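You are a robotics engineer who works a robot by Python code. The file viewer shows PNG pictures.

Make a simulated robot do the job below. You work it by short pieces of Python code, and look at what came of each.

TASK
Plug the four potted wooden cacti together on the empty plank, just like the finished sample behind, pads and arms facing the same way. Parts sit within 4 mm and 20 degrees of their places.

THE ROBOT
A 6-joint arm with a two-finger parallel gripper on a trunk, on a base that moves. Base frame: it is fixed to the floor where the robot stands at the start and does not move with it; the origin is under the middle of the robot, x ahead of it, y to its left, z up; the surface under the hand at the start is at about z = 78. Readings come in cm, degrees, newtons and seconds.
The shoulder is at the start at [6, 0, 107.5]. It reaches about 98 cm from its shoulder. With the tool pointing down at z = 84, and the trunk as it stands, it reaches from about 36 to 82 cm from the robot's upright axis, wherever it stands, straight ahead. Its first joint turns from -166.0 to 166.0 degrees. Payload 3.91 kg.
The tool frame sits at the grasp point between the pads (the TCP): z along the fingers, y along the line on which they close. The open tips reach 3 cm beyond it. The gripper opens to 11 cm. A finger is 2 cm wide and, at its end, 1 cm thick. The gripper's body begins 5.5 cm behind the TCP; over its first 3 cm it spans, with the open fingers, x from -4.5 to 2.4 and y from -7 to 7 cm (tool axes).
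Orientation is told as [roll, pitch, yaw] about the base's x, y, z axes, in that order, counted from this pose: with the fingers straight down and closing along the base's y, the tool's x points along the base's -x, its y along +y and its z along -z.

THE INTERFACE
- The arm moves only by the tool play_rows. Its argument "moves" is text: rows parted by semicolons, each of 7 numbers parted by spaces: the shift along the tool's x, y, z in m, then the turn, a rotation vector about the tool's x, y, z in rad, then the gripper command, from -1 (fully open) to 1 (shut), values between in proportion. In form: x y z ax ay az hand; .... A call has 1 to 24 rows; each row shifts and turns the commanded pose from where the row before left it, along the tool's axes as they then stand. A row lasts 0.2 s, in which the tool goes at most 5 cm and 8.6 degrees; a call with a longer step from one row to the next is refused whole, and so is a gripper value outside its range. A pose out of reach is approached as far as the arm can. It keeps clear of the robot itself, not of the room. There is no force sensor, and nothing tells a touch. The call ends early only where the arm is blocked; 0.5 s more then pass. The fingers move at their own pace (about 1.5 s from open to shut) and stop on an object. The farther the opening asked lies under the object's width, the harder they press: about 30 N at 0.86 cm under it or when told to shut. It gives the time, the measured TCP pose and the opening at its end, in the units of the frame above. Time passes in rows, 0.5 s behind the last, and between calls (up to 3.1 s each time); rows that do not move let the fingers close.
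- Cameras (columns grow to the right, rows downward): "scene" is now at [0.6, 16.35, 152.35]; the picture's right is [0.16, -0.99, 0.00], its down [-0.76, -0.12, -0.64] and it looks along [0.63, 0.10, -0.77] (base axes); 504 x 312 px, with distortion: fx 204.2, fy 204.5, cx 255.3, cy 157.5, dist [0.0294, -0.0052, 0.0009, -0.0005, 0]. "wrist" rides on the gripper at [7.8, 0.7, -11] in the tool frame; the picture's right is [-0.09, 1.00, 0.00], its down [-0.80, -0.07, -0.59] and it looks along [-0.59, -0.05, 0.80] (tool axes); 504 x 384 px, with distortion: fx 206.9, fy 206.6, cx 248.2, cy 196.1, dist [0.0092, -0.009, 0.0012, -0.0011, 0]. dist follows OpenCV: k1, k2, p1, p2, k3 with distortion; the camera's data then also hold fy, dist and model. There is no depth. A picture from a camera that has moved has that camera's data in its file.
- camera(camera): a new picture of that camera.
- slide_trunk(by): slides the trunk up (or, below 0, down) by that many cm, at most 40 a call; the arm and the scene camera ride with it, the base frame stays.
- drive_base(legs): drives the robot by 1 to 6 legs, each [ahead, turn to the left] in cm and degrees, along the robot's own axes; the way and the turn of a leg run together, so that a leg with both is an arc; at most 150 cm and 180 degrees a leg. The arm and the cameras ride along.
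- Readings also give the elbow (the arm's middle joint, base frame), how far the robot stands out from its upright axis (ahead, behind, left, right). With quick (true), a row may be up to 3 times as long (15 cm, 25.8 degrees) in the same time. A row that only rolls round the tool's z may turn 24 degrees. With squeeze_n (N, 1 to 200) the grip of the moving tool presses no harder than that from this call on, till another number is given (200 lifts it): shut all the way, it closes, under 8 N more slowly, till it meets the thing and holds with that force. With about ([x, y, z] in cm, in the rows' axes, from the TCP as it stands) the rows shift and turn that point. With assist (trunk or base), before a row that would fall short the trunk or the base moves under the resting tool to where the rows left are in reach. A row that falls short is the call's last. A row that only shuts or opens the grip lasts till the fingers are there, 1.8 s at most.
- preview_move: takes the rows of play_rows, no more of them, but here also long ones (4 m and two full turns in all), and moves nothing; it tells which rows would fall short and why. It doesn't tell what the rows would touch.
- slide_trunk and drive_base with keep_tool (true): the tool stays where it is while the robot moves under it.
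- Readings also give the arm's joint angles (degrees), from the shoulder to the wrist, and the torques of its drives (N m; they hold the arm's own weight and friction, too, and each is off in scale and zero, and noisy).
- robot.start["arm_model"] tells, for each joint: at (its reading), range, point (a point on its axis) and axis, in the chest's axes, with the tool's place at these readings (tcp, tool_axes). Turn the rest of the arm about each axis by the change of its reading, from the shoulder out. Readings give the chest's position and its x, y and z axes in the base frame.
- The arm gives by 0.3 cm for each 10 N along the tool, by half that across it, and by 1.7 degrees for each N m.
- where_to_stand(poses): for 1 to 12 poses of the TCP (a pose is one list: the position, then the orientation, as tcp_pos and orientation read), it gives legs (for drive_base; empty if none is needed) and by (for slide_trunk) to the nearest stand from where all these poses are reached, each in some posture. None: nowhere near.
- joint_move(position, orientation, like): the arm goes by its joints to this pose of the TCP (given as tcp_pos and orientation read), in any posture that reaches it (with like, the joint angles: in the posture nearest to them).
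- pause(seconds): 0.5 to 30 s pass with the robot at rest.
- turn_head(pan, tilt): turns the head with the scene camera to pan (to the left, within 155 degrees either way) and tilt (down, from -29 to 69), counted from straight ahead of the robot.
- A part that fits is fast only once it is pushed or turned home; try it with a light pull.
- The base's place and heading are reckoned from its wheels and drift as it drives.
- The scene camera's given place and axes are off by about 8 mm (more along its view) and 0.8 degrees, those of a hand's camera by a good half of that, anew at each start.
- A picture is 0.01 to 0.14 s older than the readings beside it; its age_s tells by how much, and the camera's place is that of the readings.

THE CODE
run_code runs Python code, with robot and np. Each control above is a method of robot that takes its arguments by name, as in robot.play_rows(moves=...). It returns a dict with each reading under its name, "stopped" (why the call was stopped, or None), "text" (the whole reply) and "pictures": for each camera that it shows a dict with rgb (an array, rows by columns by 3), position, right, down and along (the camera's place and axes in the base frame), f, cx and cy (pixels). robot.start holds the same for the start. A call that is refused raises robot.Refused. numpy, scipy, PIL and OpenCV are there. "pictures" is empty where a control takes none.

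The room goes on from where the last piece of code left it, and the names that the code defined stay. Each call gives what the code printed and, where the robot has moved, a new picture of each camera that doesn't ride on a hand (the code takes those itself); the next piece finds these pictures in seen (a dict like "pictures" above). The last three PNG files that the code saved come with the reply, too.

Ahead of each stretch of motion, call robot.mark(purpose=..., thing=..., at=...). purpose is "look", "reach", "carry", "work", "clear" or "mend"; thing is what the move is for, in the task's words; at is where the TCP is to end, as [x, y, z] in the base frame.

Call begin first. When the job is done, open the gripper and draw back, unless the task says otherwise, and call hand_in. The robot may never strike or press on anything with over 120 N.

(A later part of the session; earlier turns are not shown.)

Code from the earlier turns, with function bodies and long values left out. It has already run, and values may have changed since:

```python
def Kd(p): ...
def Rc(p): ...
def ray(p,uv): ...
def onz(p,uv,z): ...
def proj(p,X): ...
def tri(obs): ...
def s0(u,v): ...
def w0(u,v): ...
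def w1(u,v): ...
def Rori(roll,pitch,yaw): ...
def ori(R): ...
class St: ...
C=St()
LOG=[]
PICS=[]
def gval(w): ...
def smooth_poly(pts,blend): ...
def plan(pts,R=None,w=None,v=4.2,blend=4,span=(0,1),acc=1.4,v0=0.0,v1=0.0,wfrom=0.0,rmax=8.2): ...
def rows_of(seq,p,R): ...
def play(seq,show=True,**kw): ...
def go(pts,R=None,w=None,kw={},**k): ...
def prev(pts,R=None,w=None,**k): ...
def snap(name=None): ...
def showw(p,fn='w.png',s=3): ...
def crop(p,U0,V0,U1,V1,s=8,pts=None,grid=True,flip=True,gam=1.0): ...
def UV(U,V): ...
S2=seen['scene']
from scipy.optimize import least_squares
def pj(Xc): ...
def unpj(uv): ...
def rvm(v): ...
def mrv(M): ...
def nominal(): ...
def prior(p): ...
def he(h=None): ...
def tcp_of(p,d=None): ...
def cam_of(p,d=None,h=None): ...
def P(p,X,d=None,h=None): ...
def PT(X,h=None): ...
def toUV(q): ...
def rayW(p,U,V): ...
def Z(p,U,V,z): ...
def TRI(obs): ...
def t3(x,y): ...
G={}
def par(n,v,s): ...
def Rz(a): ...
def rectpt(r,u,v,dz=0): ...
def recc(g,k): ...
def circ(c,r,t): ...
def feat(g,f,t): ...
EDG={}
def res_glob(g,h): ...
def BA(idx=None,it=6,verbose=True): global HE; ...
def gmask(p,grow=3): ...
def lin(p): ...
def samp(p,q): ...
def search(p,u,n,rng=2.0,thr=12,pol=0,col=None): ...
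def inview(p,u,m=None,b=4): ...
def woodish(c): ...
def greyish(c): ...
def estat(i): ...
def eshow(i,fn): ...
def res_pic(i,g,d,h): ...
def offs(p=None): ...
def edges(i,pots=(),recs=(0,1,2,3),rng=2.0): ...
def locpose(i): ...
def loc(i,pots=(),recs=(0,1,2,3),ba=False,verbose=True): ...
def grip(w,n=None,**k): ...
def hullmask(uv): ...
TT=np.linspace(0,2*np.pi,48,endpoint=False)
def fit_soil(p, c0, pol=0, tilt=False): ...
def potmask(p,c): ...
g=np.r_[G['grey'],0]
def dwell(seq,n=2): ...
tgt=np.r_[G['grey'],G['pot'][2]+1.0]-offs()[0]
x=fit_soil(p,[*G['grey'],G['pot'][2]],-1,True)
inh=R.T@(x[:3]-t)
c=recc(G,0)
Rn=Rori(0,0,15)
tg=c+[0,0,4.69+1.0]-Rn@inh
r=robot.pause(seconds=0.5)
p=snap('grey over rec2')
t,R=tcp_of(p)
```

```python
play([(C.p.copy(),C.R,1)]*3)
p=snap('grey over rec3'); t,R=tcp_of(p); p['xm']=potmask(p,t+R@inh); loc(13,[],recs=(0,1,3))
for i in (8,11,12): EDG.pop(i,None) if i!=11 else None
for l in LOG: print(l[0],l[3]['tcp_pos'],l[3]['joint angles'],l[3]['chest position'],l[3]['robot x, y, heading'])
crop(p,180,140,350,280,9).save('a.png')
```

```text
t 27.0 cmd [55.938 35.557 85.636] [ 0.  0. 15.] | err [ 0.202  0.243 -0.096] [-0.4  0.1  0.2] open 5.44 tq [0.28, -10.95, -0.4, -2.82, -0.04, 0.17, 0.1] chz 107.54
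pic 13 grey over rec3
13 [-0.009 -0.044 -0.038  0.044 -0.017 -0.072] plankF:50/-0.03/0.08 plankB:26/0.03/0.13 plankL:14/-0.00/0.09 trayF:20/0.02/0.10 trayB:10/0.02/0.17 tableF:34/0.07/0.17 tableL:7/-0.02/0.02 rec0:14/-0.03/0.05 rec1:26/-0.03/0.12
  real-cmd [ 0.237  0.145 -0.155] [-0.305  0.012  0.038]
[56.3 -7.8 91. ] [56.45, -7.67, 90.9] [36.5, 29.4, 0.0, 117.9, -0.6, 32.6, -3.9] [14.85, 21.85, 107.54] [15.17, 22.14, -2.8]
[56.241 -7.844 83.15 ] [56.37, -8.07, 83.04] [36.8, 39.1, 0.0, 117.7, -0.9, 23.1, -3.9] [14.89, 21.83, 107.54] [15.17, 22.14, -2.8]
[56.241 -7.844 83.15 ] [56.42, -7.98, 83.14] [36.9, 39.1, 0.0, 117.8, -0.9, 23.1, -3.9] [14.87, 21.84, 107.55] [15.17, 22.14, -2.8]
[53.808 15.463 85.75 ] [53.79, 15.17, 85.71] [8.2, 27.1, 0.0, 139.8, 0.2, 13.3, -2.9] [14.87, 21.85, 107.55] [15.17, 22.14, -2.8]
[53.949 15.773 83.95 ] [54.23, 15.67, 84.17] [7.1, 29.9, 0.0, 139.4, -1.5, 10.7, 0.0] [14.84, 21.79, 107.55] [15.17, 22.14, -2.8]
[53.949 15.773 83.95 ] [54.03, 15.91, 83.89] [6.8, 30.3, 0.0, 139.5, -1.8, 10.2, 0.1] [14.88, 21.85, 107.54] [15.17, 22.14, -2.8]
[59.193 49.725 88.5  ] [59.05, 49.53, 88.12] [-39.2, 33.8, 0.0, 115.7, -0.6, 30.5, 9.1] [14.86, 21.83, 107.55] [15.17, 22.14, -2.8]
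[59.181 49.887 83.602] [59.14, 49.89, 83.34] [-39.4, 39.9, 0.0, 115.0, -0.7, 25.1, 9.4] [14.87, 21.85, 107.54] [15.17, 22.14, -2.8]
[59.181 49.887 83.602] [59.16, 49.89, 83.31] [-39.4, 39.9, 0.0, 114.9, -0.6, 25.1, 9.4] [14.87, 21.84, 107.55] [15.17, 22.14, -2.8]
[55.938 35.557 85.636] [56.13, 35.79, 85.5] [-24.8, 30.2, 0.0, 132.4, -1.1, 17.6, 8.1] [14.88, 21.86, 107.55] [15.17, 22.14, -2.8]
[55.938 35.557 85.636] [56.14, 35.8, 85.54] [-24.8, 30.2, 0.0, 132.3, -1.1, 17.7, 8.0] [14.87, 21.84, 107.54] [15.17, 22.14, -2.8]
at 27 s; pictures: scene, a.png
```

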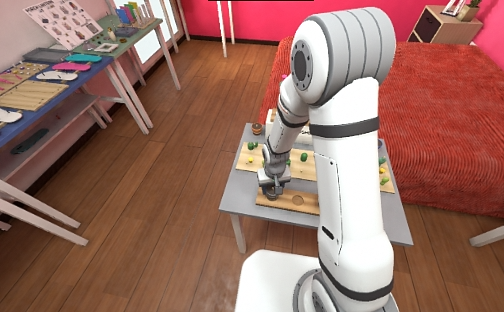

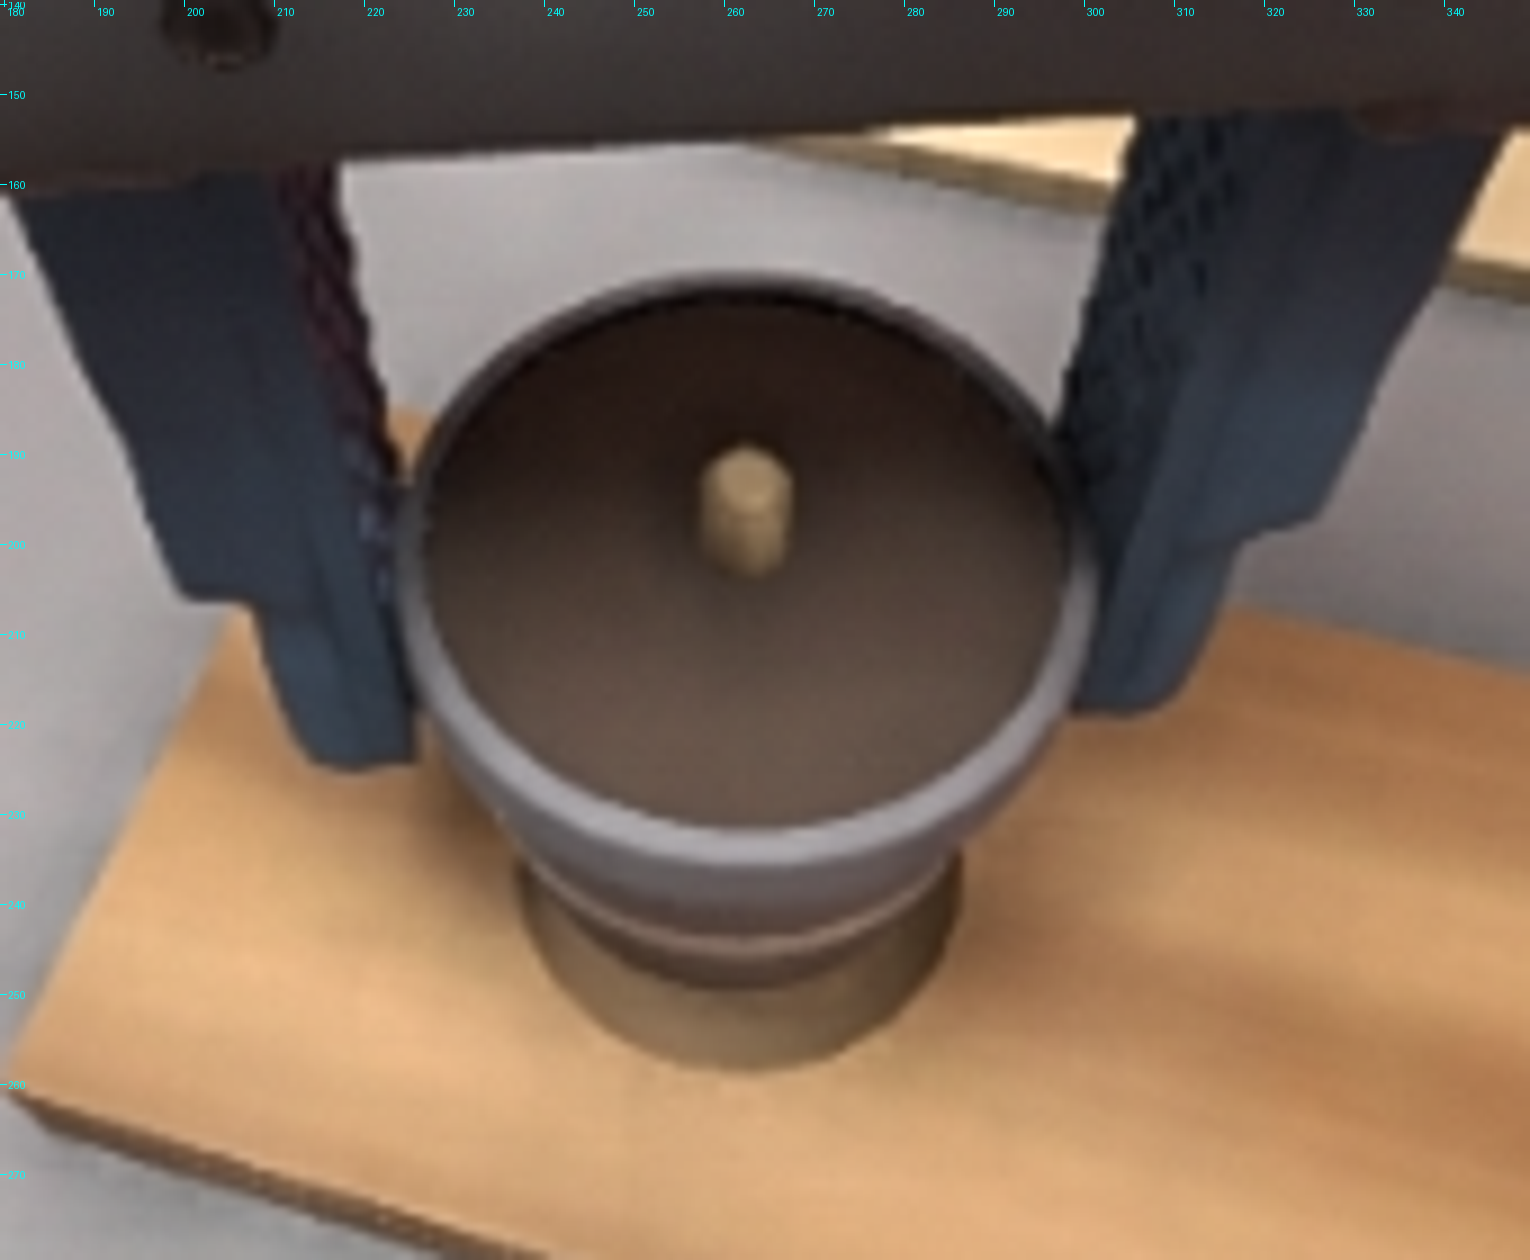

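```python
def fit_soil(p,c0,pol=0,tilt=False,near=False):
    x=np.r_[c0,0,0.]; m=gmask(p|{'xm':np.zeros((384,504),np.uint8)},0)
    def pts(x,t): return x[:3]+circ([0,0,0],G['pot'][0],t)@rvm([x[3],x[4],0]).T
    for rg in(3,2,1.2):
        u=P(p,pts(x,TT)); tg=P(p,pts(x,TT+1e-3))-u; tg/=np.linalg.norm(tg,axis=1)[:,None]; n=np.c_[tg[:,1],-tg[:,0]]; n*=np.sign(np.sum((u-u.mean(0))*n,1))[:,None]
        q,ok,ci,co=search(p,u,n,rg,pol=pol) if np.isscalar(pol) else search(p,u,n,rg,col=pol); ok&=inview(p,u,m)
        if near: ok&=n[:,1]<0.35
        def f(x):
            e=np.sum((P(p,pts(x,TT[ok]))-q[ok])*n[ok],1)/0.3
            return np.r_[np.sign(e)*np.sqrt(np.log1p(e*e))*0.4,x[3:]/(3 if tilt else 0.01),(x[2]-c0[2])/0.03]
        x=least_squares(f,x+1e-4,method='lm').x
    e=np.sum((P(p,pts(x,TT[ok]))-q[ok])*n[ok],1)
    print('soil',x,'n',ok.sum(),'mad',np.median(np.abs(e))); return x
t,R=tcp_of(PICS[9]); inh=R.T@(np.r_[G['grey'],G['pot'][2]]-t); print(inh); inh[1]=0
p=PICS[13]; t,R=tcp_of(p); x=fit_soil(p,t+R@inh,-1,near=True); inh=R.T@(x[:3]-t); print(inh,recc(G,0))
d=np.r_[(recc(G,0)-x[:3])[:2],0]; p0=C.p.copy(); print(d)
play([(p0+d*0.7+[0,0,-0.15],C.R,1),(p0+d+[0,0,-0.4],C.R,1)])
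p=snap('grey mouth'); t,R=tcp_of(p); p['xm']=potmask(p,t+R@inh); loc(14,[],recs=(0,1,3))
t,R=tcp_of(p); print(t+R@inh-recc(G,0), C.last['joint angles'])
```

```text
[ 0.123 -0.044  1.11 ]
soil [56.049 35.648 84.373  0.     0.   ] n 20 mad 0.06803865807340685
[ 0.134 -0.013  1.109] [55.702 35.493 79.172]
[-0.347 -0.155  0.   ]
t 27.9 cmd [55.591 35.401 85.236] [ 0.  0. 15.] | err [ 0.069 -0.021 -0.086] [-0.4  0.1  0.2] open 5.44 tq [-0.53, -11.12, 0.3, -2.33, -0.05, -0.04, 0.17] chz 107.55
pic 14 grey mouth
14 [ 0.011  0.033 -0.095  0.076  0.026 -0.064] plankF:51/-0.00/0.10 plankB:22/0.05/0.11 plankL:12/0.03/0.11 trayF:21/0.01/0.10 trayB:10/0.04/0.21 tableF:36/0.06/0.12 tableL:7/-0.01/0.06 rec1:28/-0.01/0.09
  real-cmd [ 0.116 -0.013 -0.181] [-0.311  0.032  0.021]
[-0.122 -0.158  4.775] [-24.6, 30.5, 0.0, 133.3, -1.2, 16.4, 8.0]
at 28 s; pictures: scene
```

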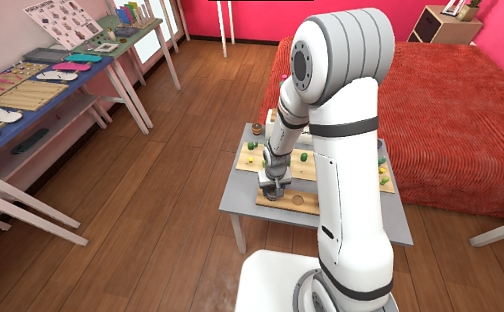

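```python
p0=C.p.copy(); d=np.array([0.11,0.14,0])
play([(p0+d+[0,0,-0.1],C.R,1),(p0+d+[0,0,-0.45],C.R,1),(p0+d+[0,0,-0.85],C.R,1)])
p=snap('grey set'); t,R=tcp_of(p); p['xm']=potmask(p,t+R@inh); loc(15,[],recs=(0,1,3))
t,R=tcp_of(p); x=fit_soil(p,t+R@inh,-1,near=True); print(x[:3]-recc(G,0), C.last['joint angles'])
# calibrate the scene camera on the map and find the far pots and the sample box
crop(S2,225,100,410,235,8,flip=False).save('a.png')
```

```text
t 28.7 cmd [55.701 35.541 84.386] [ 0.  0. 15.] | err [-0.101 -0.061 -0.026] [-0.5  0.   0.1] open 5.44 tq [-0.99, -11.75, 0.8, -1.87, 0.03, 0.32, 0.13] chz 107.55
pic 15 grey set
15 [ 0.005  0.025 -0.043  0.023 -0.019 -0.073] plankF:49/0.00/0.09 plankB:24/0.06/0.27 plankL:11/0.01/0.11 trayF:19/0.02/0.09 trayB:10/0.02/0.10 tableF:35/0.05/0.16 tableL:7/-0.01/0.03 rec1:26/-0.01/0.12
  real-cmd [ 0.047  0.02  -0.081] [-0.314 -0.041  0.034]
soil [55.622 35.507 83.197 -0.     0.   ] n 20 mad 0.06693159956335605
[-0.08   0.014  4.025] [-24.8, 31.7, 0.0, 133.0, -1.3, 15.4, 8.3]
at 29 s; pictures: scene, a.png
```

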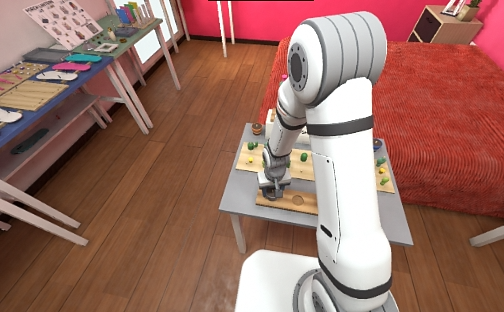

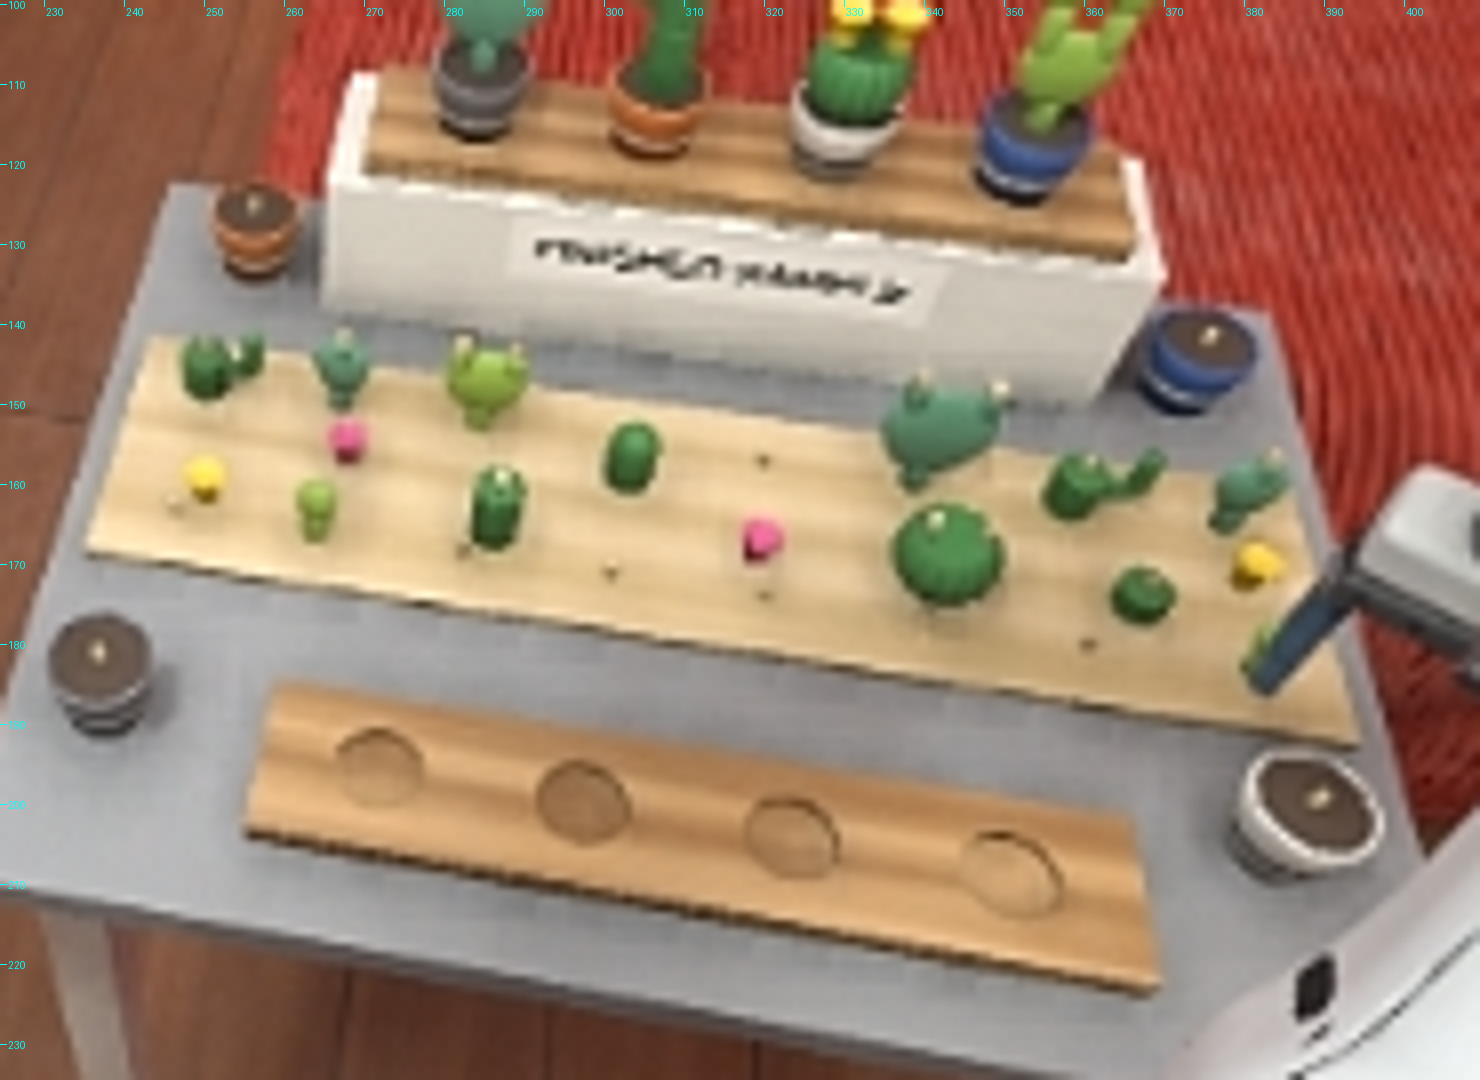

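```python
def s2(x,y): return ((x+.5)/8-.5+225,(y+.5)/8-.5+100)
def s2c(x,y): return ((x+.5)/12-.5+265,(y+.5)/12-.5+65)
cor=lambda r,a,b: feat(G,('corner',r,a,b),None)[0]
XY=[(cor('plank',-1,1),(245,827)),(cor('plank',1,1),(274,682)),(cor('plank',1,-1),(1134,819)),(cor('plank',-1,-1),(1162,985)),(cor('tray',-1,1),(85,550)),(cor('tray',1,1),(149,337)),(cor('tray',-1,-1),(1360,745)),
 (recc(G,0),(380,768)),(recc(G,1),(583,802)),(recc(G,2),(792,837)),(recc(G,3),(1011,873)),(np.r_[G['grey'],G['pot'][2]],(100,658)),(np.r_[G['white'],G['pot'][2]],(1313,803)),(G['tealR'],(1003,386)),(G['tealL'],(924,378))]
SC=dict(S2)
def sc_of(x):
    q=dict(S2); R=rvm(x[3:])@Rc(S2); q.update(position=S2['position']+x[:3],right=R[:,0],down=R[:,1],along=R[:,2]); return q
sol=least_squares(lambda x:np.r_[(proj(sc_of(x),[a for a,b in XY])-[s2(*b) for a,b in XY]).ravel()/0.3,x[:3]/0.8,x[3:]/0.8],np.zeros(6)+1e-3,method='lm'); print(sol.x,np.std(sol.fun[:-6])*.3)
SC=sc_of(sol.x); SCX=sol.x
zt=G['table'][2]; TY=-5.53
def tab(X): return np.r_[(Rz(TY).T@(np.array(X)-G['plank'][:3]))[:2],X[2]]
def untab(a,b,z): q=G['plank'][:3]+Rz(TY)@[a,b,0]; q[2]=z; return q
for n,a,z in [('orange',(256,210),G['pot'][2]),('blue',(1205,343),G['pot'][2]),('boxFL',(322,303),zt),('boxFR',(1095,408),zt),('tabBL',(170,183),zt),('tabBR',(1270,310),zt)]:
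    X=onz(SC,s2(*a),z); print(n,X,tab(X))
def onplane(uv,a):
    v=ray(SC,uv); o=SC['position']; n=Rz(TY)[:,0]; return o+v*(a-(o-G['plank'][:3])@n)/(v@n)
af=tab(onz(SC,s2(322,303),zt))[0]
for n,a in [('box top FL',(327,181)),('box top FR',(1168,276))]: print(n,tab(onplane(s2(*a),af)))
zb=onplane(s2(327,181),af)[2]
for n,a in [('box top BL',(351,73)),('box top BR',(1142,159))]: print(n,tab(onz(SC,s2(*a),zb)))
am=(af+tab(onz(SC,s2(351,73),zb))[0])/2
for n,a in [('pinkL',(233,133)),('pinkR',(352,143)),('sag top',(605,135)),('armL tip',(474,327)),('armR tip',(683,210)),('armL root',(505,402)),('armR root',(625,290)),('yelL',(798,433)),('limeL',(1140,355)),('limeR',(1240,365)),('potgrey',(245,522)),('potblue',(1078,597))]: print(n,tab(onplane(s2c(*a),am)))
print('orange tri',TRI([(0,*t3(362,511)),(4,*t3(115,149))]))
PARTS={}
for n,a in dict(armA=(205,382),tealA=(342,400),limeB=(480,420),top=(630,478),tealB=(913,482),armB=(1068,503),tealC=(1225,522),yelA=(206,492),pinkA=(348,455),limeA=(314,533),tall=(493,533),pinkB=(757,553),barrel=(942,578),short=(1138,607),yelB=(1247,578),limeC=(1255,672)).items():
    X=onz(SC,s2(*a),G['tray'][2]); PARTS[n]=X; print(n,X,tab(X))
```

```text
[-0.118 -0.071 -0.081  0.339  0.897 -1.467] 0.16880466596484592
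orange [92.567 44.806 82.223] [35.798 27.87  82.223]
blue [ 85.696 -10.702  82.223] [ 34.308 -28.041  82.223]
boxFL [89.391 40.324 77.533] [33.068 23.104 77.533]
boxFR [84.417 -6.13  77.533] [ 32.594 -23.613  77.533]
tabBL [99.89  51.324 77.533] [42.458 35.064 77.533]
tabBR [ 93.56  -18.685  77.533] [ 42.904 -35.23   77.533]
box top FL [33.068 23.106 87.719]
box top FR [ 33.068 -23.48   88.022]
box top BL [43.27  23.181 87.719]
box top BR [ 43.275 -23.701  87.719]
pinkL [ 38.169  17.063 108.676]
pinkR [ 38.169  13.115 108.696]
sag top [ 38.169   5.109 109.719]
armL tip [ 38.169   7.978 102.344]
armR tip [ 38.169   2.071 107.375]
armL root [38.169  6.369 99.476]
armR root [ 38.169   3.249 104.296]
yelL [38.169 -3.82  99.396]
limeL [ 38.169 -13.669 103.636]
limeR [ 38.169 -16.822 103.601]
potgrey [38.169 14.989 93.079]
potblue [ 38.169 -15.259  93.702]
orange tri (array([92.731, 44.759, 82.793]), [[-0.3, 0.1], [0.6, -0.0]])
armA [81.361 46.952 78.354] [24.437 28.927 78.354]
tealA [80.609 38.618 78.354] [24.492 20.559 78.354]
limeB [79.721 30.394 78.354] [24.4   12.288 78.354]
top [76.056 21.827 78.354] [21.578  3.407 78.354]
tealB [77.121  5.833 78.354] [ 24.18  -12.409  78.354]
armB [76.325 -2.516 78.354] [ 24.192 -20.796  78.354]
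tealC [ 75.703 -10.779  78.354] [ 24.369 -29.081  78.354]
yelA [72.996 46.012 78.354] [16.201 27.185 78.354]
pinkA [76.401 38.047 78.354] [20.358 19.585 78.354]
limeA [70.61  39.665 78.354] [14.438 20.637 78.354]
tall [71.457 29.672 78.354] [16.244 10.773 78.354]
pinkB [71.321 15.165 78.354] [17.507 -3.68  78.354]
barrel [70.49   5.373 78.354] [ 17.623 -13.506  78.354]
short [69.476 -4.626 78.354] [ 17.577 -23.557  78.354]
yelB [ 71.919 -10.877  78.354] [ 20.611 -29.543  78.354]
limeC [65.863 -9.557 78.354] [ 14.457 -28.813  78.354]
at 29 s; pictures: none, as the robot has not moved
```

```python
BA(it=2)
par('orange',[92.7,44.8],1); par('blue',[85.7,-10.7],1)
m0=gmask({'open':7.2},1)
def vis(t,R,X,m=m0):
    a,B=he(); Xc=(np.array(X)-(t+R@a))@(R@B); u=pj(Xc); return inview(None,u,m,2)&(Xc[:,2]>2)&(np.hypot(Xc[:,0],Xc[:,1])<1.8*Xc[:,2]),u
SG=np.array([untab(38.2,5+db,z) for z in np.arange(93.5,108,1.5) for db in(-2.5,0,2.5)])
res=[]
for x in range(62,86,3):
  for y in(38,41,44):
    for z in(95,98,101,104,107):
      for yaw in range(-95,16,5):
        ok,u=vis(np.array([x,y,z]),Rori(0,0,yaw),SG); res.append((ok.mean().round(2),np.ptp(u[:,1]).round(),x,y,z,yaw))
res.sort(reverse=True); print(res[:25]); print([q for q in res if q[4]<=101][:15])
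prev([C.p+[0,0,10],[76,42,100],[92.7,44.8,95],[92.7,44.8,83.3]],Rori(0,0,-95.5),7.2,blend=5,span=(0.12,0.7))
```

```text
cost 222.9 HE [ 0.306  0.255 -0.345 -0.304  0.062 -0.48 ] sd [0.063 0.026 0.115 0.033 0.044 0.055]
  plank [54.207 20.537 79.286 -5.527  4.208 21.046] [0.063 0.029 0.134 0.049 0.006 0.028]
  tray [73.387 18.667 78.464 -5.499  8.264 33.043] [0.088 0.042 0.136 0.053 0.015 0.046]
  table [71.263 18.874 77.639 -5.521 25.622 35.025] [0.159 0.042 0.136 0.048 0.14  0.048]
  rec [-0.001  0.004 10.025  2.264] [0.003 0.004 0.013 0.004]
  pot [ 2.534  2.72  82.329] [0.006 0.3   0.133]
  white [56.282 -7.701] [0.066 0.057]
  grey [59.083 49.815] [0.078 0.043]
  ft [0.951 3.004 0.033] [0.031 0.03  0.034]
[(np.float64(1.0), np.float64(108.0), 71, 38, 107, -95), (np.float64(1.0), np.float64(106.0), 68, 38, 107, -90), (np.float64(1.0), np.float64(103.0), 65, 38, 107, -85), (np.float64(1.0), np.float64(102.0), 68, 44, 107, -95), (np.float64(1.0), np.float64(100.0), 65, 44, 107, -90), (np.float64(1.0), np.float64(100.0), 62, 38, 107, -80), (np.float64(1.0), np.float64(97.0), 62, 44, 107, -85), (np.float64(0.97), np.float64(120.0), 71, 41, 104, -95), (np.float64(0.97), np.float64(117.0), 68, 41, 104, -90), (np.float64(0.97), np.float64(114.0), 65, 41, 104, -85), (np.float64(0.97), np.float64(109.0), 62, 44, 104, -85), (np.float64(0.97), np.float64(105.0), 68, 41, 107, -95), (np.float64(0.97), np.float64(103.0), 65, 41, 107, -90), (np.float64(0.97), np.float64(100.0), 62, 41, 107, -85), (np.float64(0.97), np.float64(88.0), 83, 41, 107, 10), (np.float64(0.93), np.float64(145.0), 74, 38, 101, -95), (np.float64(0.93), np.float64(132.0), 71, 44, 101, -95), (np.float64(0.93), np.float64(124.0), 71, 38, 104, -95), (np.float64(0.93), np.float64(119.0), 68, 38, 104, -85), (np.float64(0.93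), np.float64(115.0), 68, 44, 104, -95), (np.float64(0.93), np.float64(115.0), 65, 38, 104, -80), (np.float64(0.93), np.float64(113.0), 62, 38, 104, -80), (np.float64(0.93), np.float64(112.0), 65, 44, 104, -90), (np.float64(0.93), np.float64(110.0), 62, 41, 104, -80), (np.float64(0.93), np.float64(101.0), 65, 41, 107, -85)]
[(np.float64(0.93), np.float64(145.0), 74, 38, 101, -95), (np.float64(0.93), np.float64(132.0), 71, 44, 101, -95), (np.float64(0.9), np.float64(141.0), 71, 38, 101, -90), (np.float64(0.9), np.float64(138.0), 71, 41, 101, -95), (np.float64(0.9), np.float64(136.0), 68, 38, 101, -85), (np.float64(0.9), np.float64(130.0), 65, 38, 101, -80), (np.float64(0.87), np.float64(123.0), 62, 41, 101, -80), (np.float64(0.83), np.float64(133.0), 68, 41, 101, -90), (np.float64(0.83), np.float64(128.0), 65, 41, 101, -85), (np.float64(0.8), np.float64(121.0), 62, 44, 101, -85), (np.float64(0.77), np.float64(169.0), 74, 38, 98, -95), (np.float64(0.77), np.float64(144.0), 71, 38, 101, -95), (np.float64(0.77), np.float64(130.0), 68, 44, 101, -95), (np.float64(0.77), np.float64(128.0), 68, 44, 101, -90), (np.float64(0.77), np.float64(128.0), 62, 38, 101, -80)]
23 rows: every row is in reach
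at 29 s; pictures: scene
```

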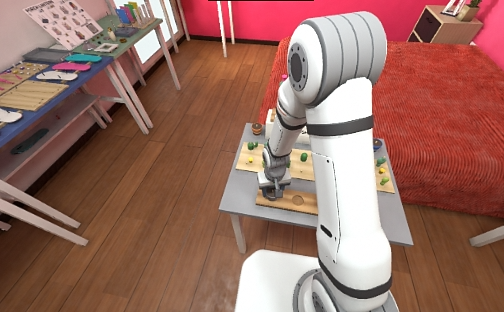

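```python
robot.mark(purpose='clear',thing='grey pot',at=list(C.p+[0,0,6]))
grip(7.2)
robot.mark(purpose='reach',thing='orange pot',at=[92.7,44.8,83.3])
go([C.p+[0,0,10],[72,42,101]],Rori(0,0,-95.5),blend=7,span=(0.15,1))
p=snap('to orange'); showw(p)
loc(len(PICS)-1,[],recs=(1,3),ba=True)
```

```text
t 29.2 cmd [55.701 35.541 84.386] [ 0.  0. 15.] | err [-0.101 -0.051 -0.056] [-0.5  0.   0.1] open 7.16 tq [0.18, -11.36, -0.02, -2.33, 0.05, 0.19, 0.03] chz 107.54
t 33.1 cmd [ 72.  42. 101.] [  0.    0.  -95.5] | err [ 0.05  0.18 -0.11] [-0.2  0.  -0. ] open 7.16 tq [0.31, -13.56, 0.44, -5.49, -0.05, -0.03, 0.07] chz 107.54
pic 16 to orange
cost 258.2 HE [ 0.394  0.305 -0.504 -0.304  0.084 -0.57 ] sd [0.033 0.022 0.077 0.032 0.041 0.048]
  plank [54.109 20.601 79.474 -5.432  4.2   21.007] [0.03  0.023 0.082 0.041 0.004 0.016]
  tray [73.252 18.772 78.646 -5.401  8.241 32.988] [0.038 0.031 0.082 0.044 0.009 0.025]
  table [71.133 18.965 77.817 -5.435 25.573 34.967] [0.14  0.033 0.084 0.041 0.137 0.028]
  rec [-0.001  0.005 10.007  2.26 ] [0.003 0.004 0.008 0.003]
  pot [ 2.528  2.72  82.515] [0.006 0.3   0.085]
  white [56.225 -7.578] [0.04  0.037]
  grey [58.929 49.829] [0.039 0.031]
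  ft [0.961 3.006 0.07 ] [0.03  0.03  0.028]
  orange [92.7 44.8] [1. 1.]
  blue [ 85.7 -10.7] [1. 1.]
16 [ 0.073 -0.061  0.075 -0.043 -0.043  0.007] plankF:10/0.08/0.23 plankB:11/-0.09/0.09 trayF:45/-0.06/0.12 trayB:27/-0.07/0.10 trayL:30/0.06/0.13 tableF:37/-0.08/0.07 tableL:19/-0.03/0.24
  real-cmd [0.036 0.162 0.048] [-0.045  0.104  0.021]
at 33 s; pictures: scene, w.png
```

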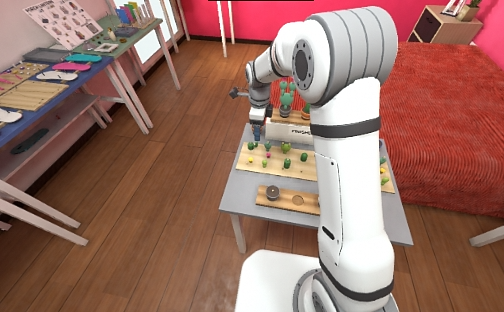

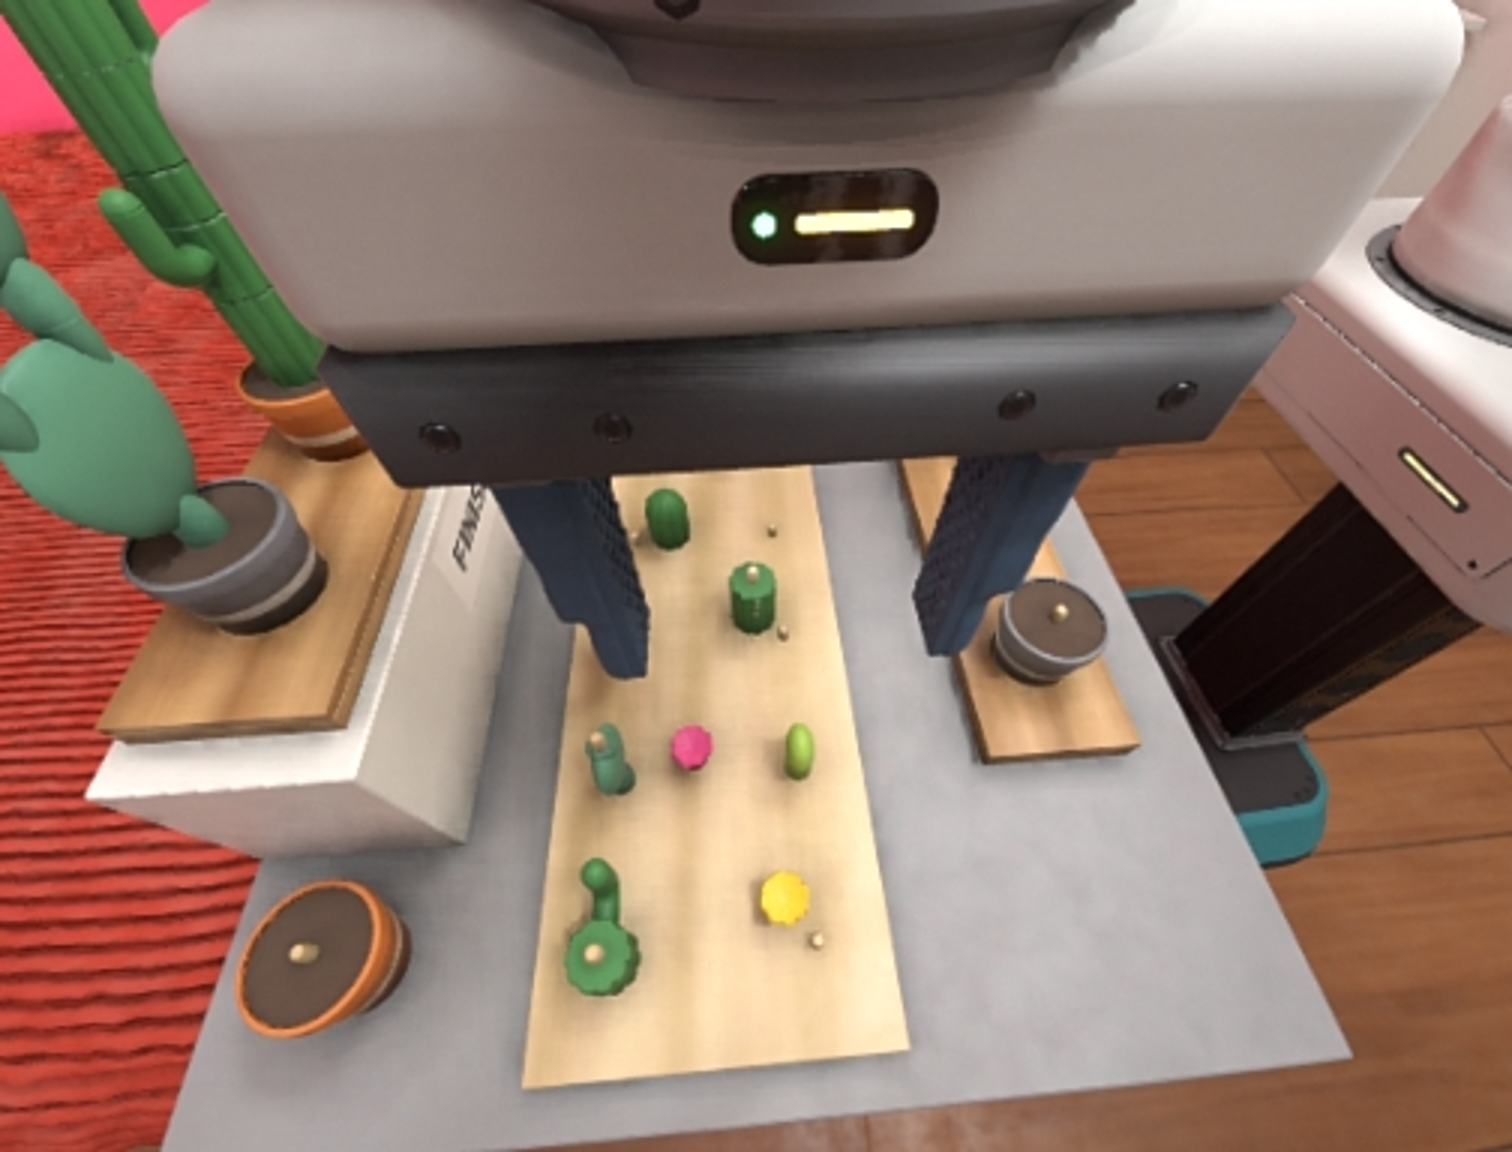

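```python
p=PICS[16]
par('orange',Z(p,*t3(306,955),G['pot'][2])[:2],1)
par('grey2',recc(G,0)[:2],1)
loc(16,['orange'],recs=(1,3),ba=False); edges(0,['white','grey']); BA(it=2,verbose=False); print(G['orange'],tab(np.r_[G['orange'],0]))
for n,a in [('boxFL bot',(465,843)),]: print(n,tab(Z(p,*t3(*a),G['table'][2])))
def onA(p,U,V,a):
    o,v=rayW(p,U,V); n=Rz(TY)[:,0]; return o+v*(a-(o-G['plank'][:3])@n)/(v@n)
TY=float(G['plank'][3])
af=tab(Z(p,*t3(465,843),G['table'][2]))[0]; X=onA(p,*t3(357,779),af); print('box top',tab(X),tab(Z(p,*t3(86,797),X[2])))
def onaxis(p,U,V,c,r):
    o,v=rayW(p,U,V); oc=o[:2]-c[:2]; A=v[:2]@v[:2];B=2*oc@v[:2];Cc=oc@oc-r*r; D=B*B-4*A*Cc
    t=(-B-np.sqrt(max(D,0)))/(2*A); return o+v*t,D>0
c=untab(af+5.1,5,0)
for a in[(292,386),(250,297),(202,228),(160,172),(62,72)]: print(onaxis(p,*t3(*a),c,1.3))
crop(p,0,0,130,190,7).save('a.png'); crop(p,175,150,295,345,7).save('b.png')
```

```text
16 [ 0.07  -0.039  0.098 -0.08  -0.065  0.057] plankF:10/0.10/0.23 plankB:11/-0.06/0.09 trayF:45/-0.09/0.11 trayB:27/0.02/0.10 trayL:30/0.17/0.16 tableF:38/-0.08/0.07 tableL:19/-0.05/0.26 soilorange:40/0.00/0.37
  real-cmd [0.033 0.183 0.07 ] [-0.082  0.081  0.071]
[92.237 44.934] [35.608 27.893  0.   ]
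boxFL bot [32.058 22.893 77.821]
box top [32.097 22.811 88.43 ] [42.267 22.763 88.43 ]
(array([91.487, 23.353, 94.337]), np.True_)
(array([90.798, 23.074, 98.492]), np.True_)
(array([ 90.788,  23.065, 101.274]), np.True_)
(array([ 90.855,  23.117, 103.249]), np.True_)
(array([ 91.552,  23.358, 106.349]), np.True_)
at 33 s; pictures: a.png, b.png
```

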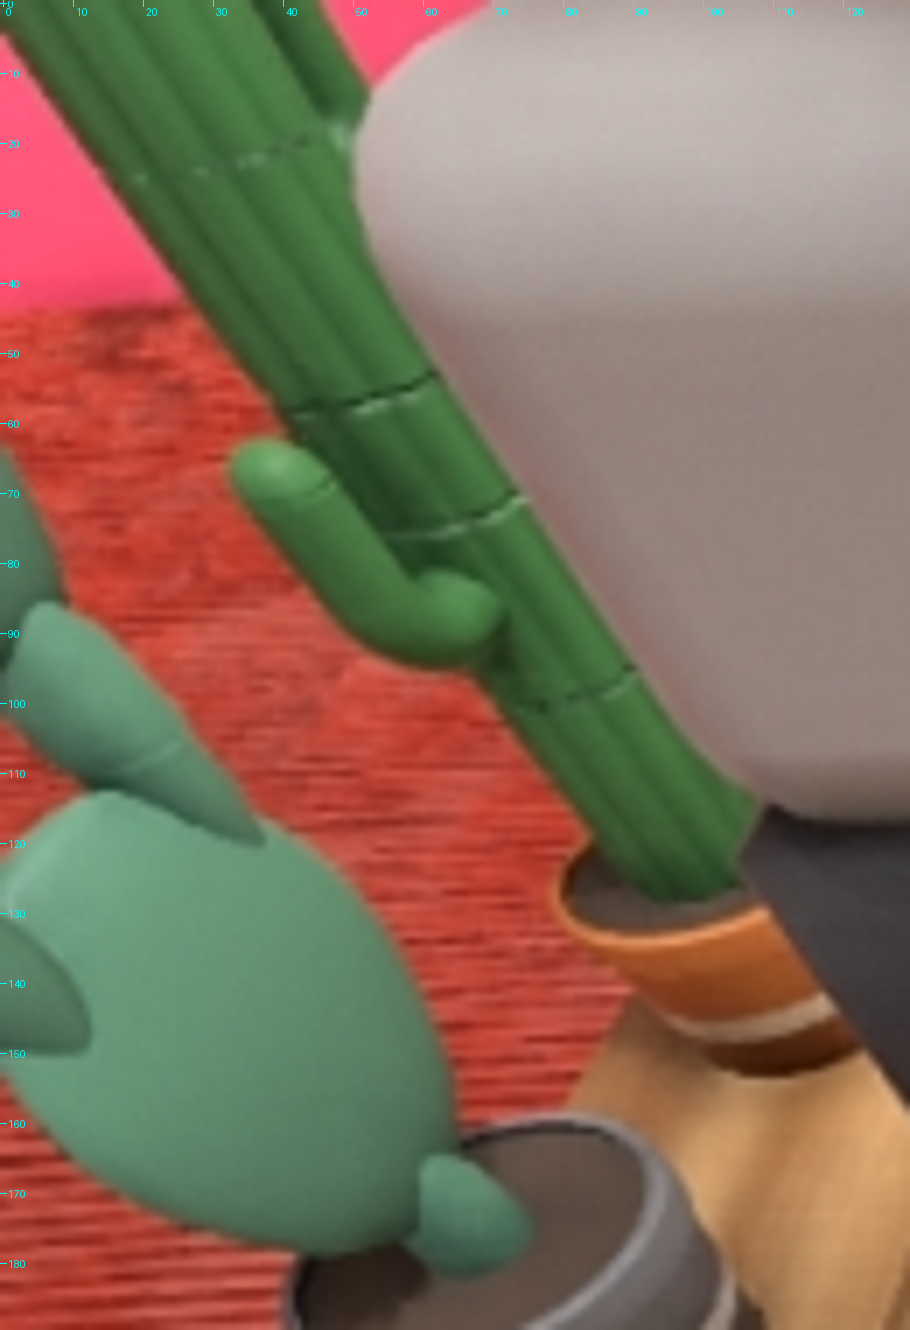

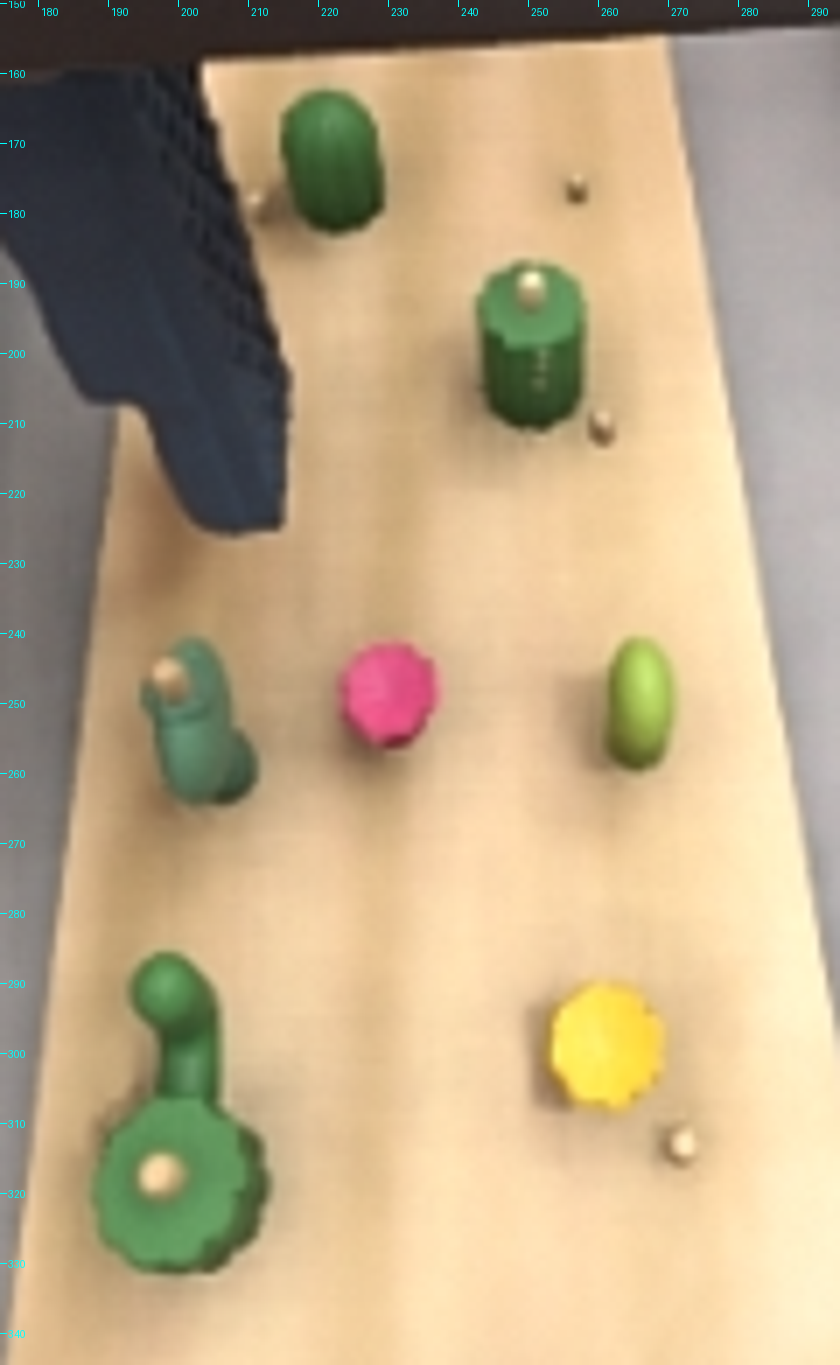

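```python
def tail(seq,ds=(0.2,0.04)):
    pe,Re,g=seq[-1]; pp=seq[-2][0] if len(seq)>1 else C.p; v=pp-pe; L=np.linalg.norm(v)
    add=[(pe+v/L*d,Re,g) for d in ds if d<0.7*L]
    return list(seq[:-1])+add+[seq[-1]]
def go(pts,R=None,w=None,kw={},tl=True,**k):
    s=plan(pts,R,w,**k); return play(tail(s) if tl else s,**kw)
o=np.r_[G['orange'],0]; zg=G['pot'][2]+1.0
go([o+[-1.5,0.3,99],o+[0,0,92],o+[0,0,zg+0.1]],None,7.2,blend=[6,2],acc=1.2,v=3.8)
p=snap('at orange'); showw(p); n=len(PICS)-1
loc(n,['orange'],recs=(),ba=True)
t,R=tcp_of(p); print('in tool',R.T@(np.r_[G['orange'],G['pot'][2]]-t),C.last['joint angles'])
```

```text
t 36.0 cmd [92.237 44.934 83.618] [  0.    0.  -95.5] | err [ 0.173  0.056 -0.308] [ 0.  -0.1  0.1] open 7.16 tq [-0.09, -20.83, 0.36, -5.91, -0.02, 0.0, 0.09] chz 107.54
pic 17 at orange
cost 266.8 HE [ 0.38   0.303 -0.487 -0.304  0.092 -0.564] sd [0.028 0.02  0.072 0.031 0.037 0.044]
  plank [54.12  20.598 79.451 -5.436  4.201 21.012] [0.024 0.021 0.074 0.036 0.003 0.013]
  tray [73.268 18.765 78.621 -5.407  8.242 32.995] [0.027 0.025 0.074 0.039 0.008 0.021]
  table [71.149 18.96  77.792 -5.439 25.58  34.977] [0.137 0.029 0.076 0.035 0.137 0.024]
  rec [-0.001  0.005 10.009  2.261] [0.003 0.004 0.007 0.002]
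  pot [ 2.532  2.72  82.48 ] [0.005 0.3   0.075]
  white [56.24  -7.595] [0.032 0.031]
  grey [58.951 49.837] [0.03  0.027]
  ft [0.96  3.005 0.066] [0.03  0.03  0.027]
  orange [92.293 44.922] [0.036 0.035]
  blue [ 85.7 -10.7] [1. 1.]
17 [-0.019 -0.004 -0.002  0.013  0.006 -0.013] plankF:11/-0.00/0.08 plankB:19/0.01/0.04 trayF:10/-0.01/0.06 trayB:6/-0.03/0.04 soilorange:40/0.04/0.16
  real-cmd [ 0.008  0.038 -0.293] [-0.099 -0.042  0.1  ]
in tool [-0.044  0.052  0.845] [-20.9, 74.4, 0.0, 38.3, -0.1, 67.3, 113.6]
at 36 s; pictures: scene, w.png
```

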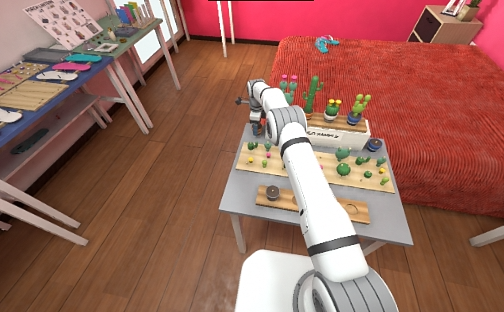

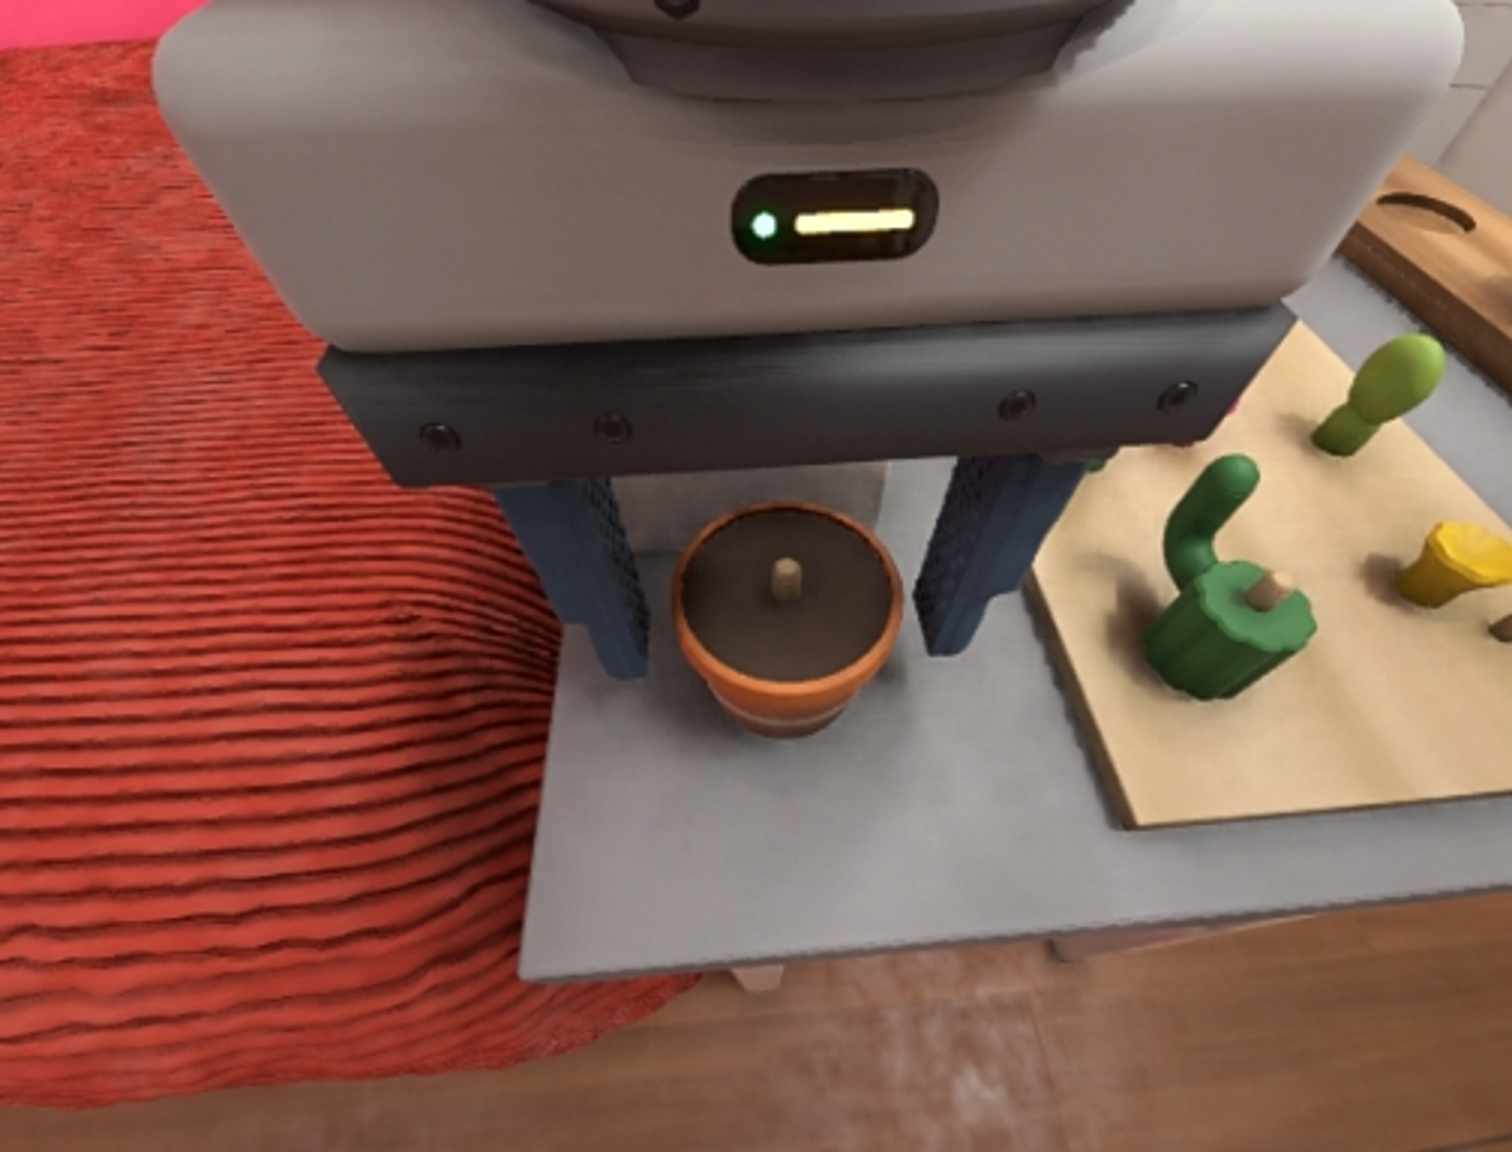

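```python
def lastn(): return len(PICS)-1
grip(0,25)
p=snap('orange gripped'); p['xm']=potmask(p,[*G['orange'],G['pot'][2]]); loc(lastn(),[],recs=(),verbose=False); EDG.pop(lastn())
x=fit_soil(p,[*G['orange'],G['pot'][2]],-1,near=True); t,R=tcp_of(p); inh=R.T@(x[:3]-t); print('in tool',inh)
c=recc(G,1); Rn=Rori(0,0,-5.5); tg=c+[0,0,4.69+0.5]-Rn@inh
robot.mark(purpose='carry',thing='orange pot',at=list(tg-[0,0,1.1]))
go([np.r_[C.p[:2],95],untab(20,26,95),np.r_[tg[:2],93],tg],Rn,blend=[4,8,4],span=(0.28,0.85))
p=snap('orange over rec'); t,R=tcp_of(p); p['xm']=potmask(p,t+R@inh); loc(lastn(),[],recs=(1,3))
t,R=tcp_of(p); x=fit_soil(p,t+R@inh,-1,near=True); print(x[:3]-c,C.last['joint angles']); showw(p)
```

```text
t 37.2 cmd [92.237 44.934 83.618] [  0.    0.  -95.5] | err [ 0.223  0.066 -0.298] [ 0.  -0.1  0.1] open 5.48 tq [-0.07, -20.5, 0.08, -6.64, 0.0, -0.1, 0.1] chz 107.55
pic 18 orange gripped
soil [92.344 44.927 82.48  -0.     0.   ] n 20 mad 0.07271811632943834
in tool [-0.055  0.056  0.87 ]
t 42.0 cmd [54.534 25.534 85.511] [ 0.   0.  -5.5] | err [ 0.076  0.096 -0.021] [-0.3  0.1  0.3] open 5.48 tq [-0.29, -9.9, -0.04, -2.2, 0.08, 0.07, 0.08] chz 107.54
pic 19 orange over rec
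19 [-0.037 -0.014 -0.01  -0.017 -0.018  0.007] plankF:78/0.03/0.14 plankB:20/-0.03/0.30 plankL:17/0.01/0.23 trayL:30/-0.02/0.04 tableF:49/-0.01/0.20 tableL:13/0.03/0.05 rec3:24/0.01/0.14
  real-cmd [ 0.035  0.064 -0.028] [-0.312  0.078  0.286]
soil [54.635 25.651 84.613 -0.    -0.   ] n 19 mad 0.0639978897969132
[0.041 0.066 5.162] [-9.7, 27.7, 0.0, 139.1, -1.2, 13.4, 13.5]
at 42 s; pictures: scene, w.png
```

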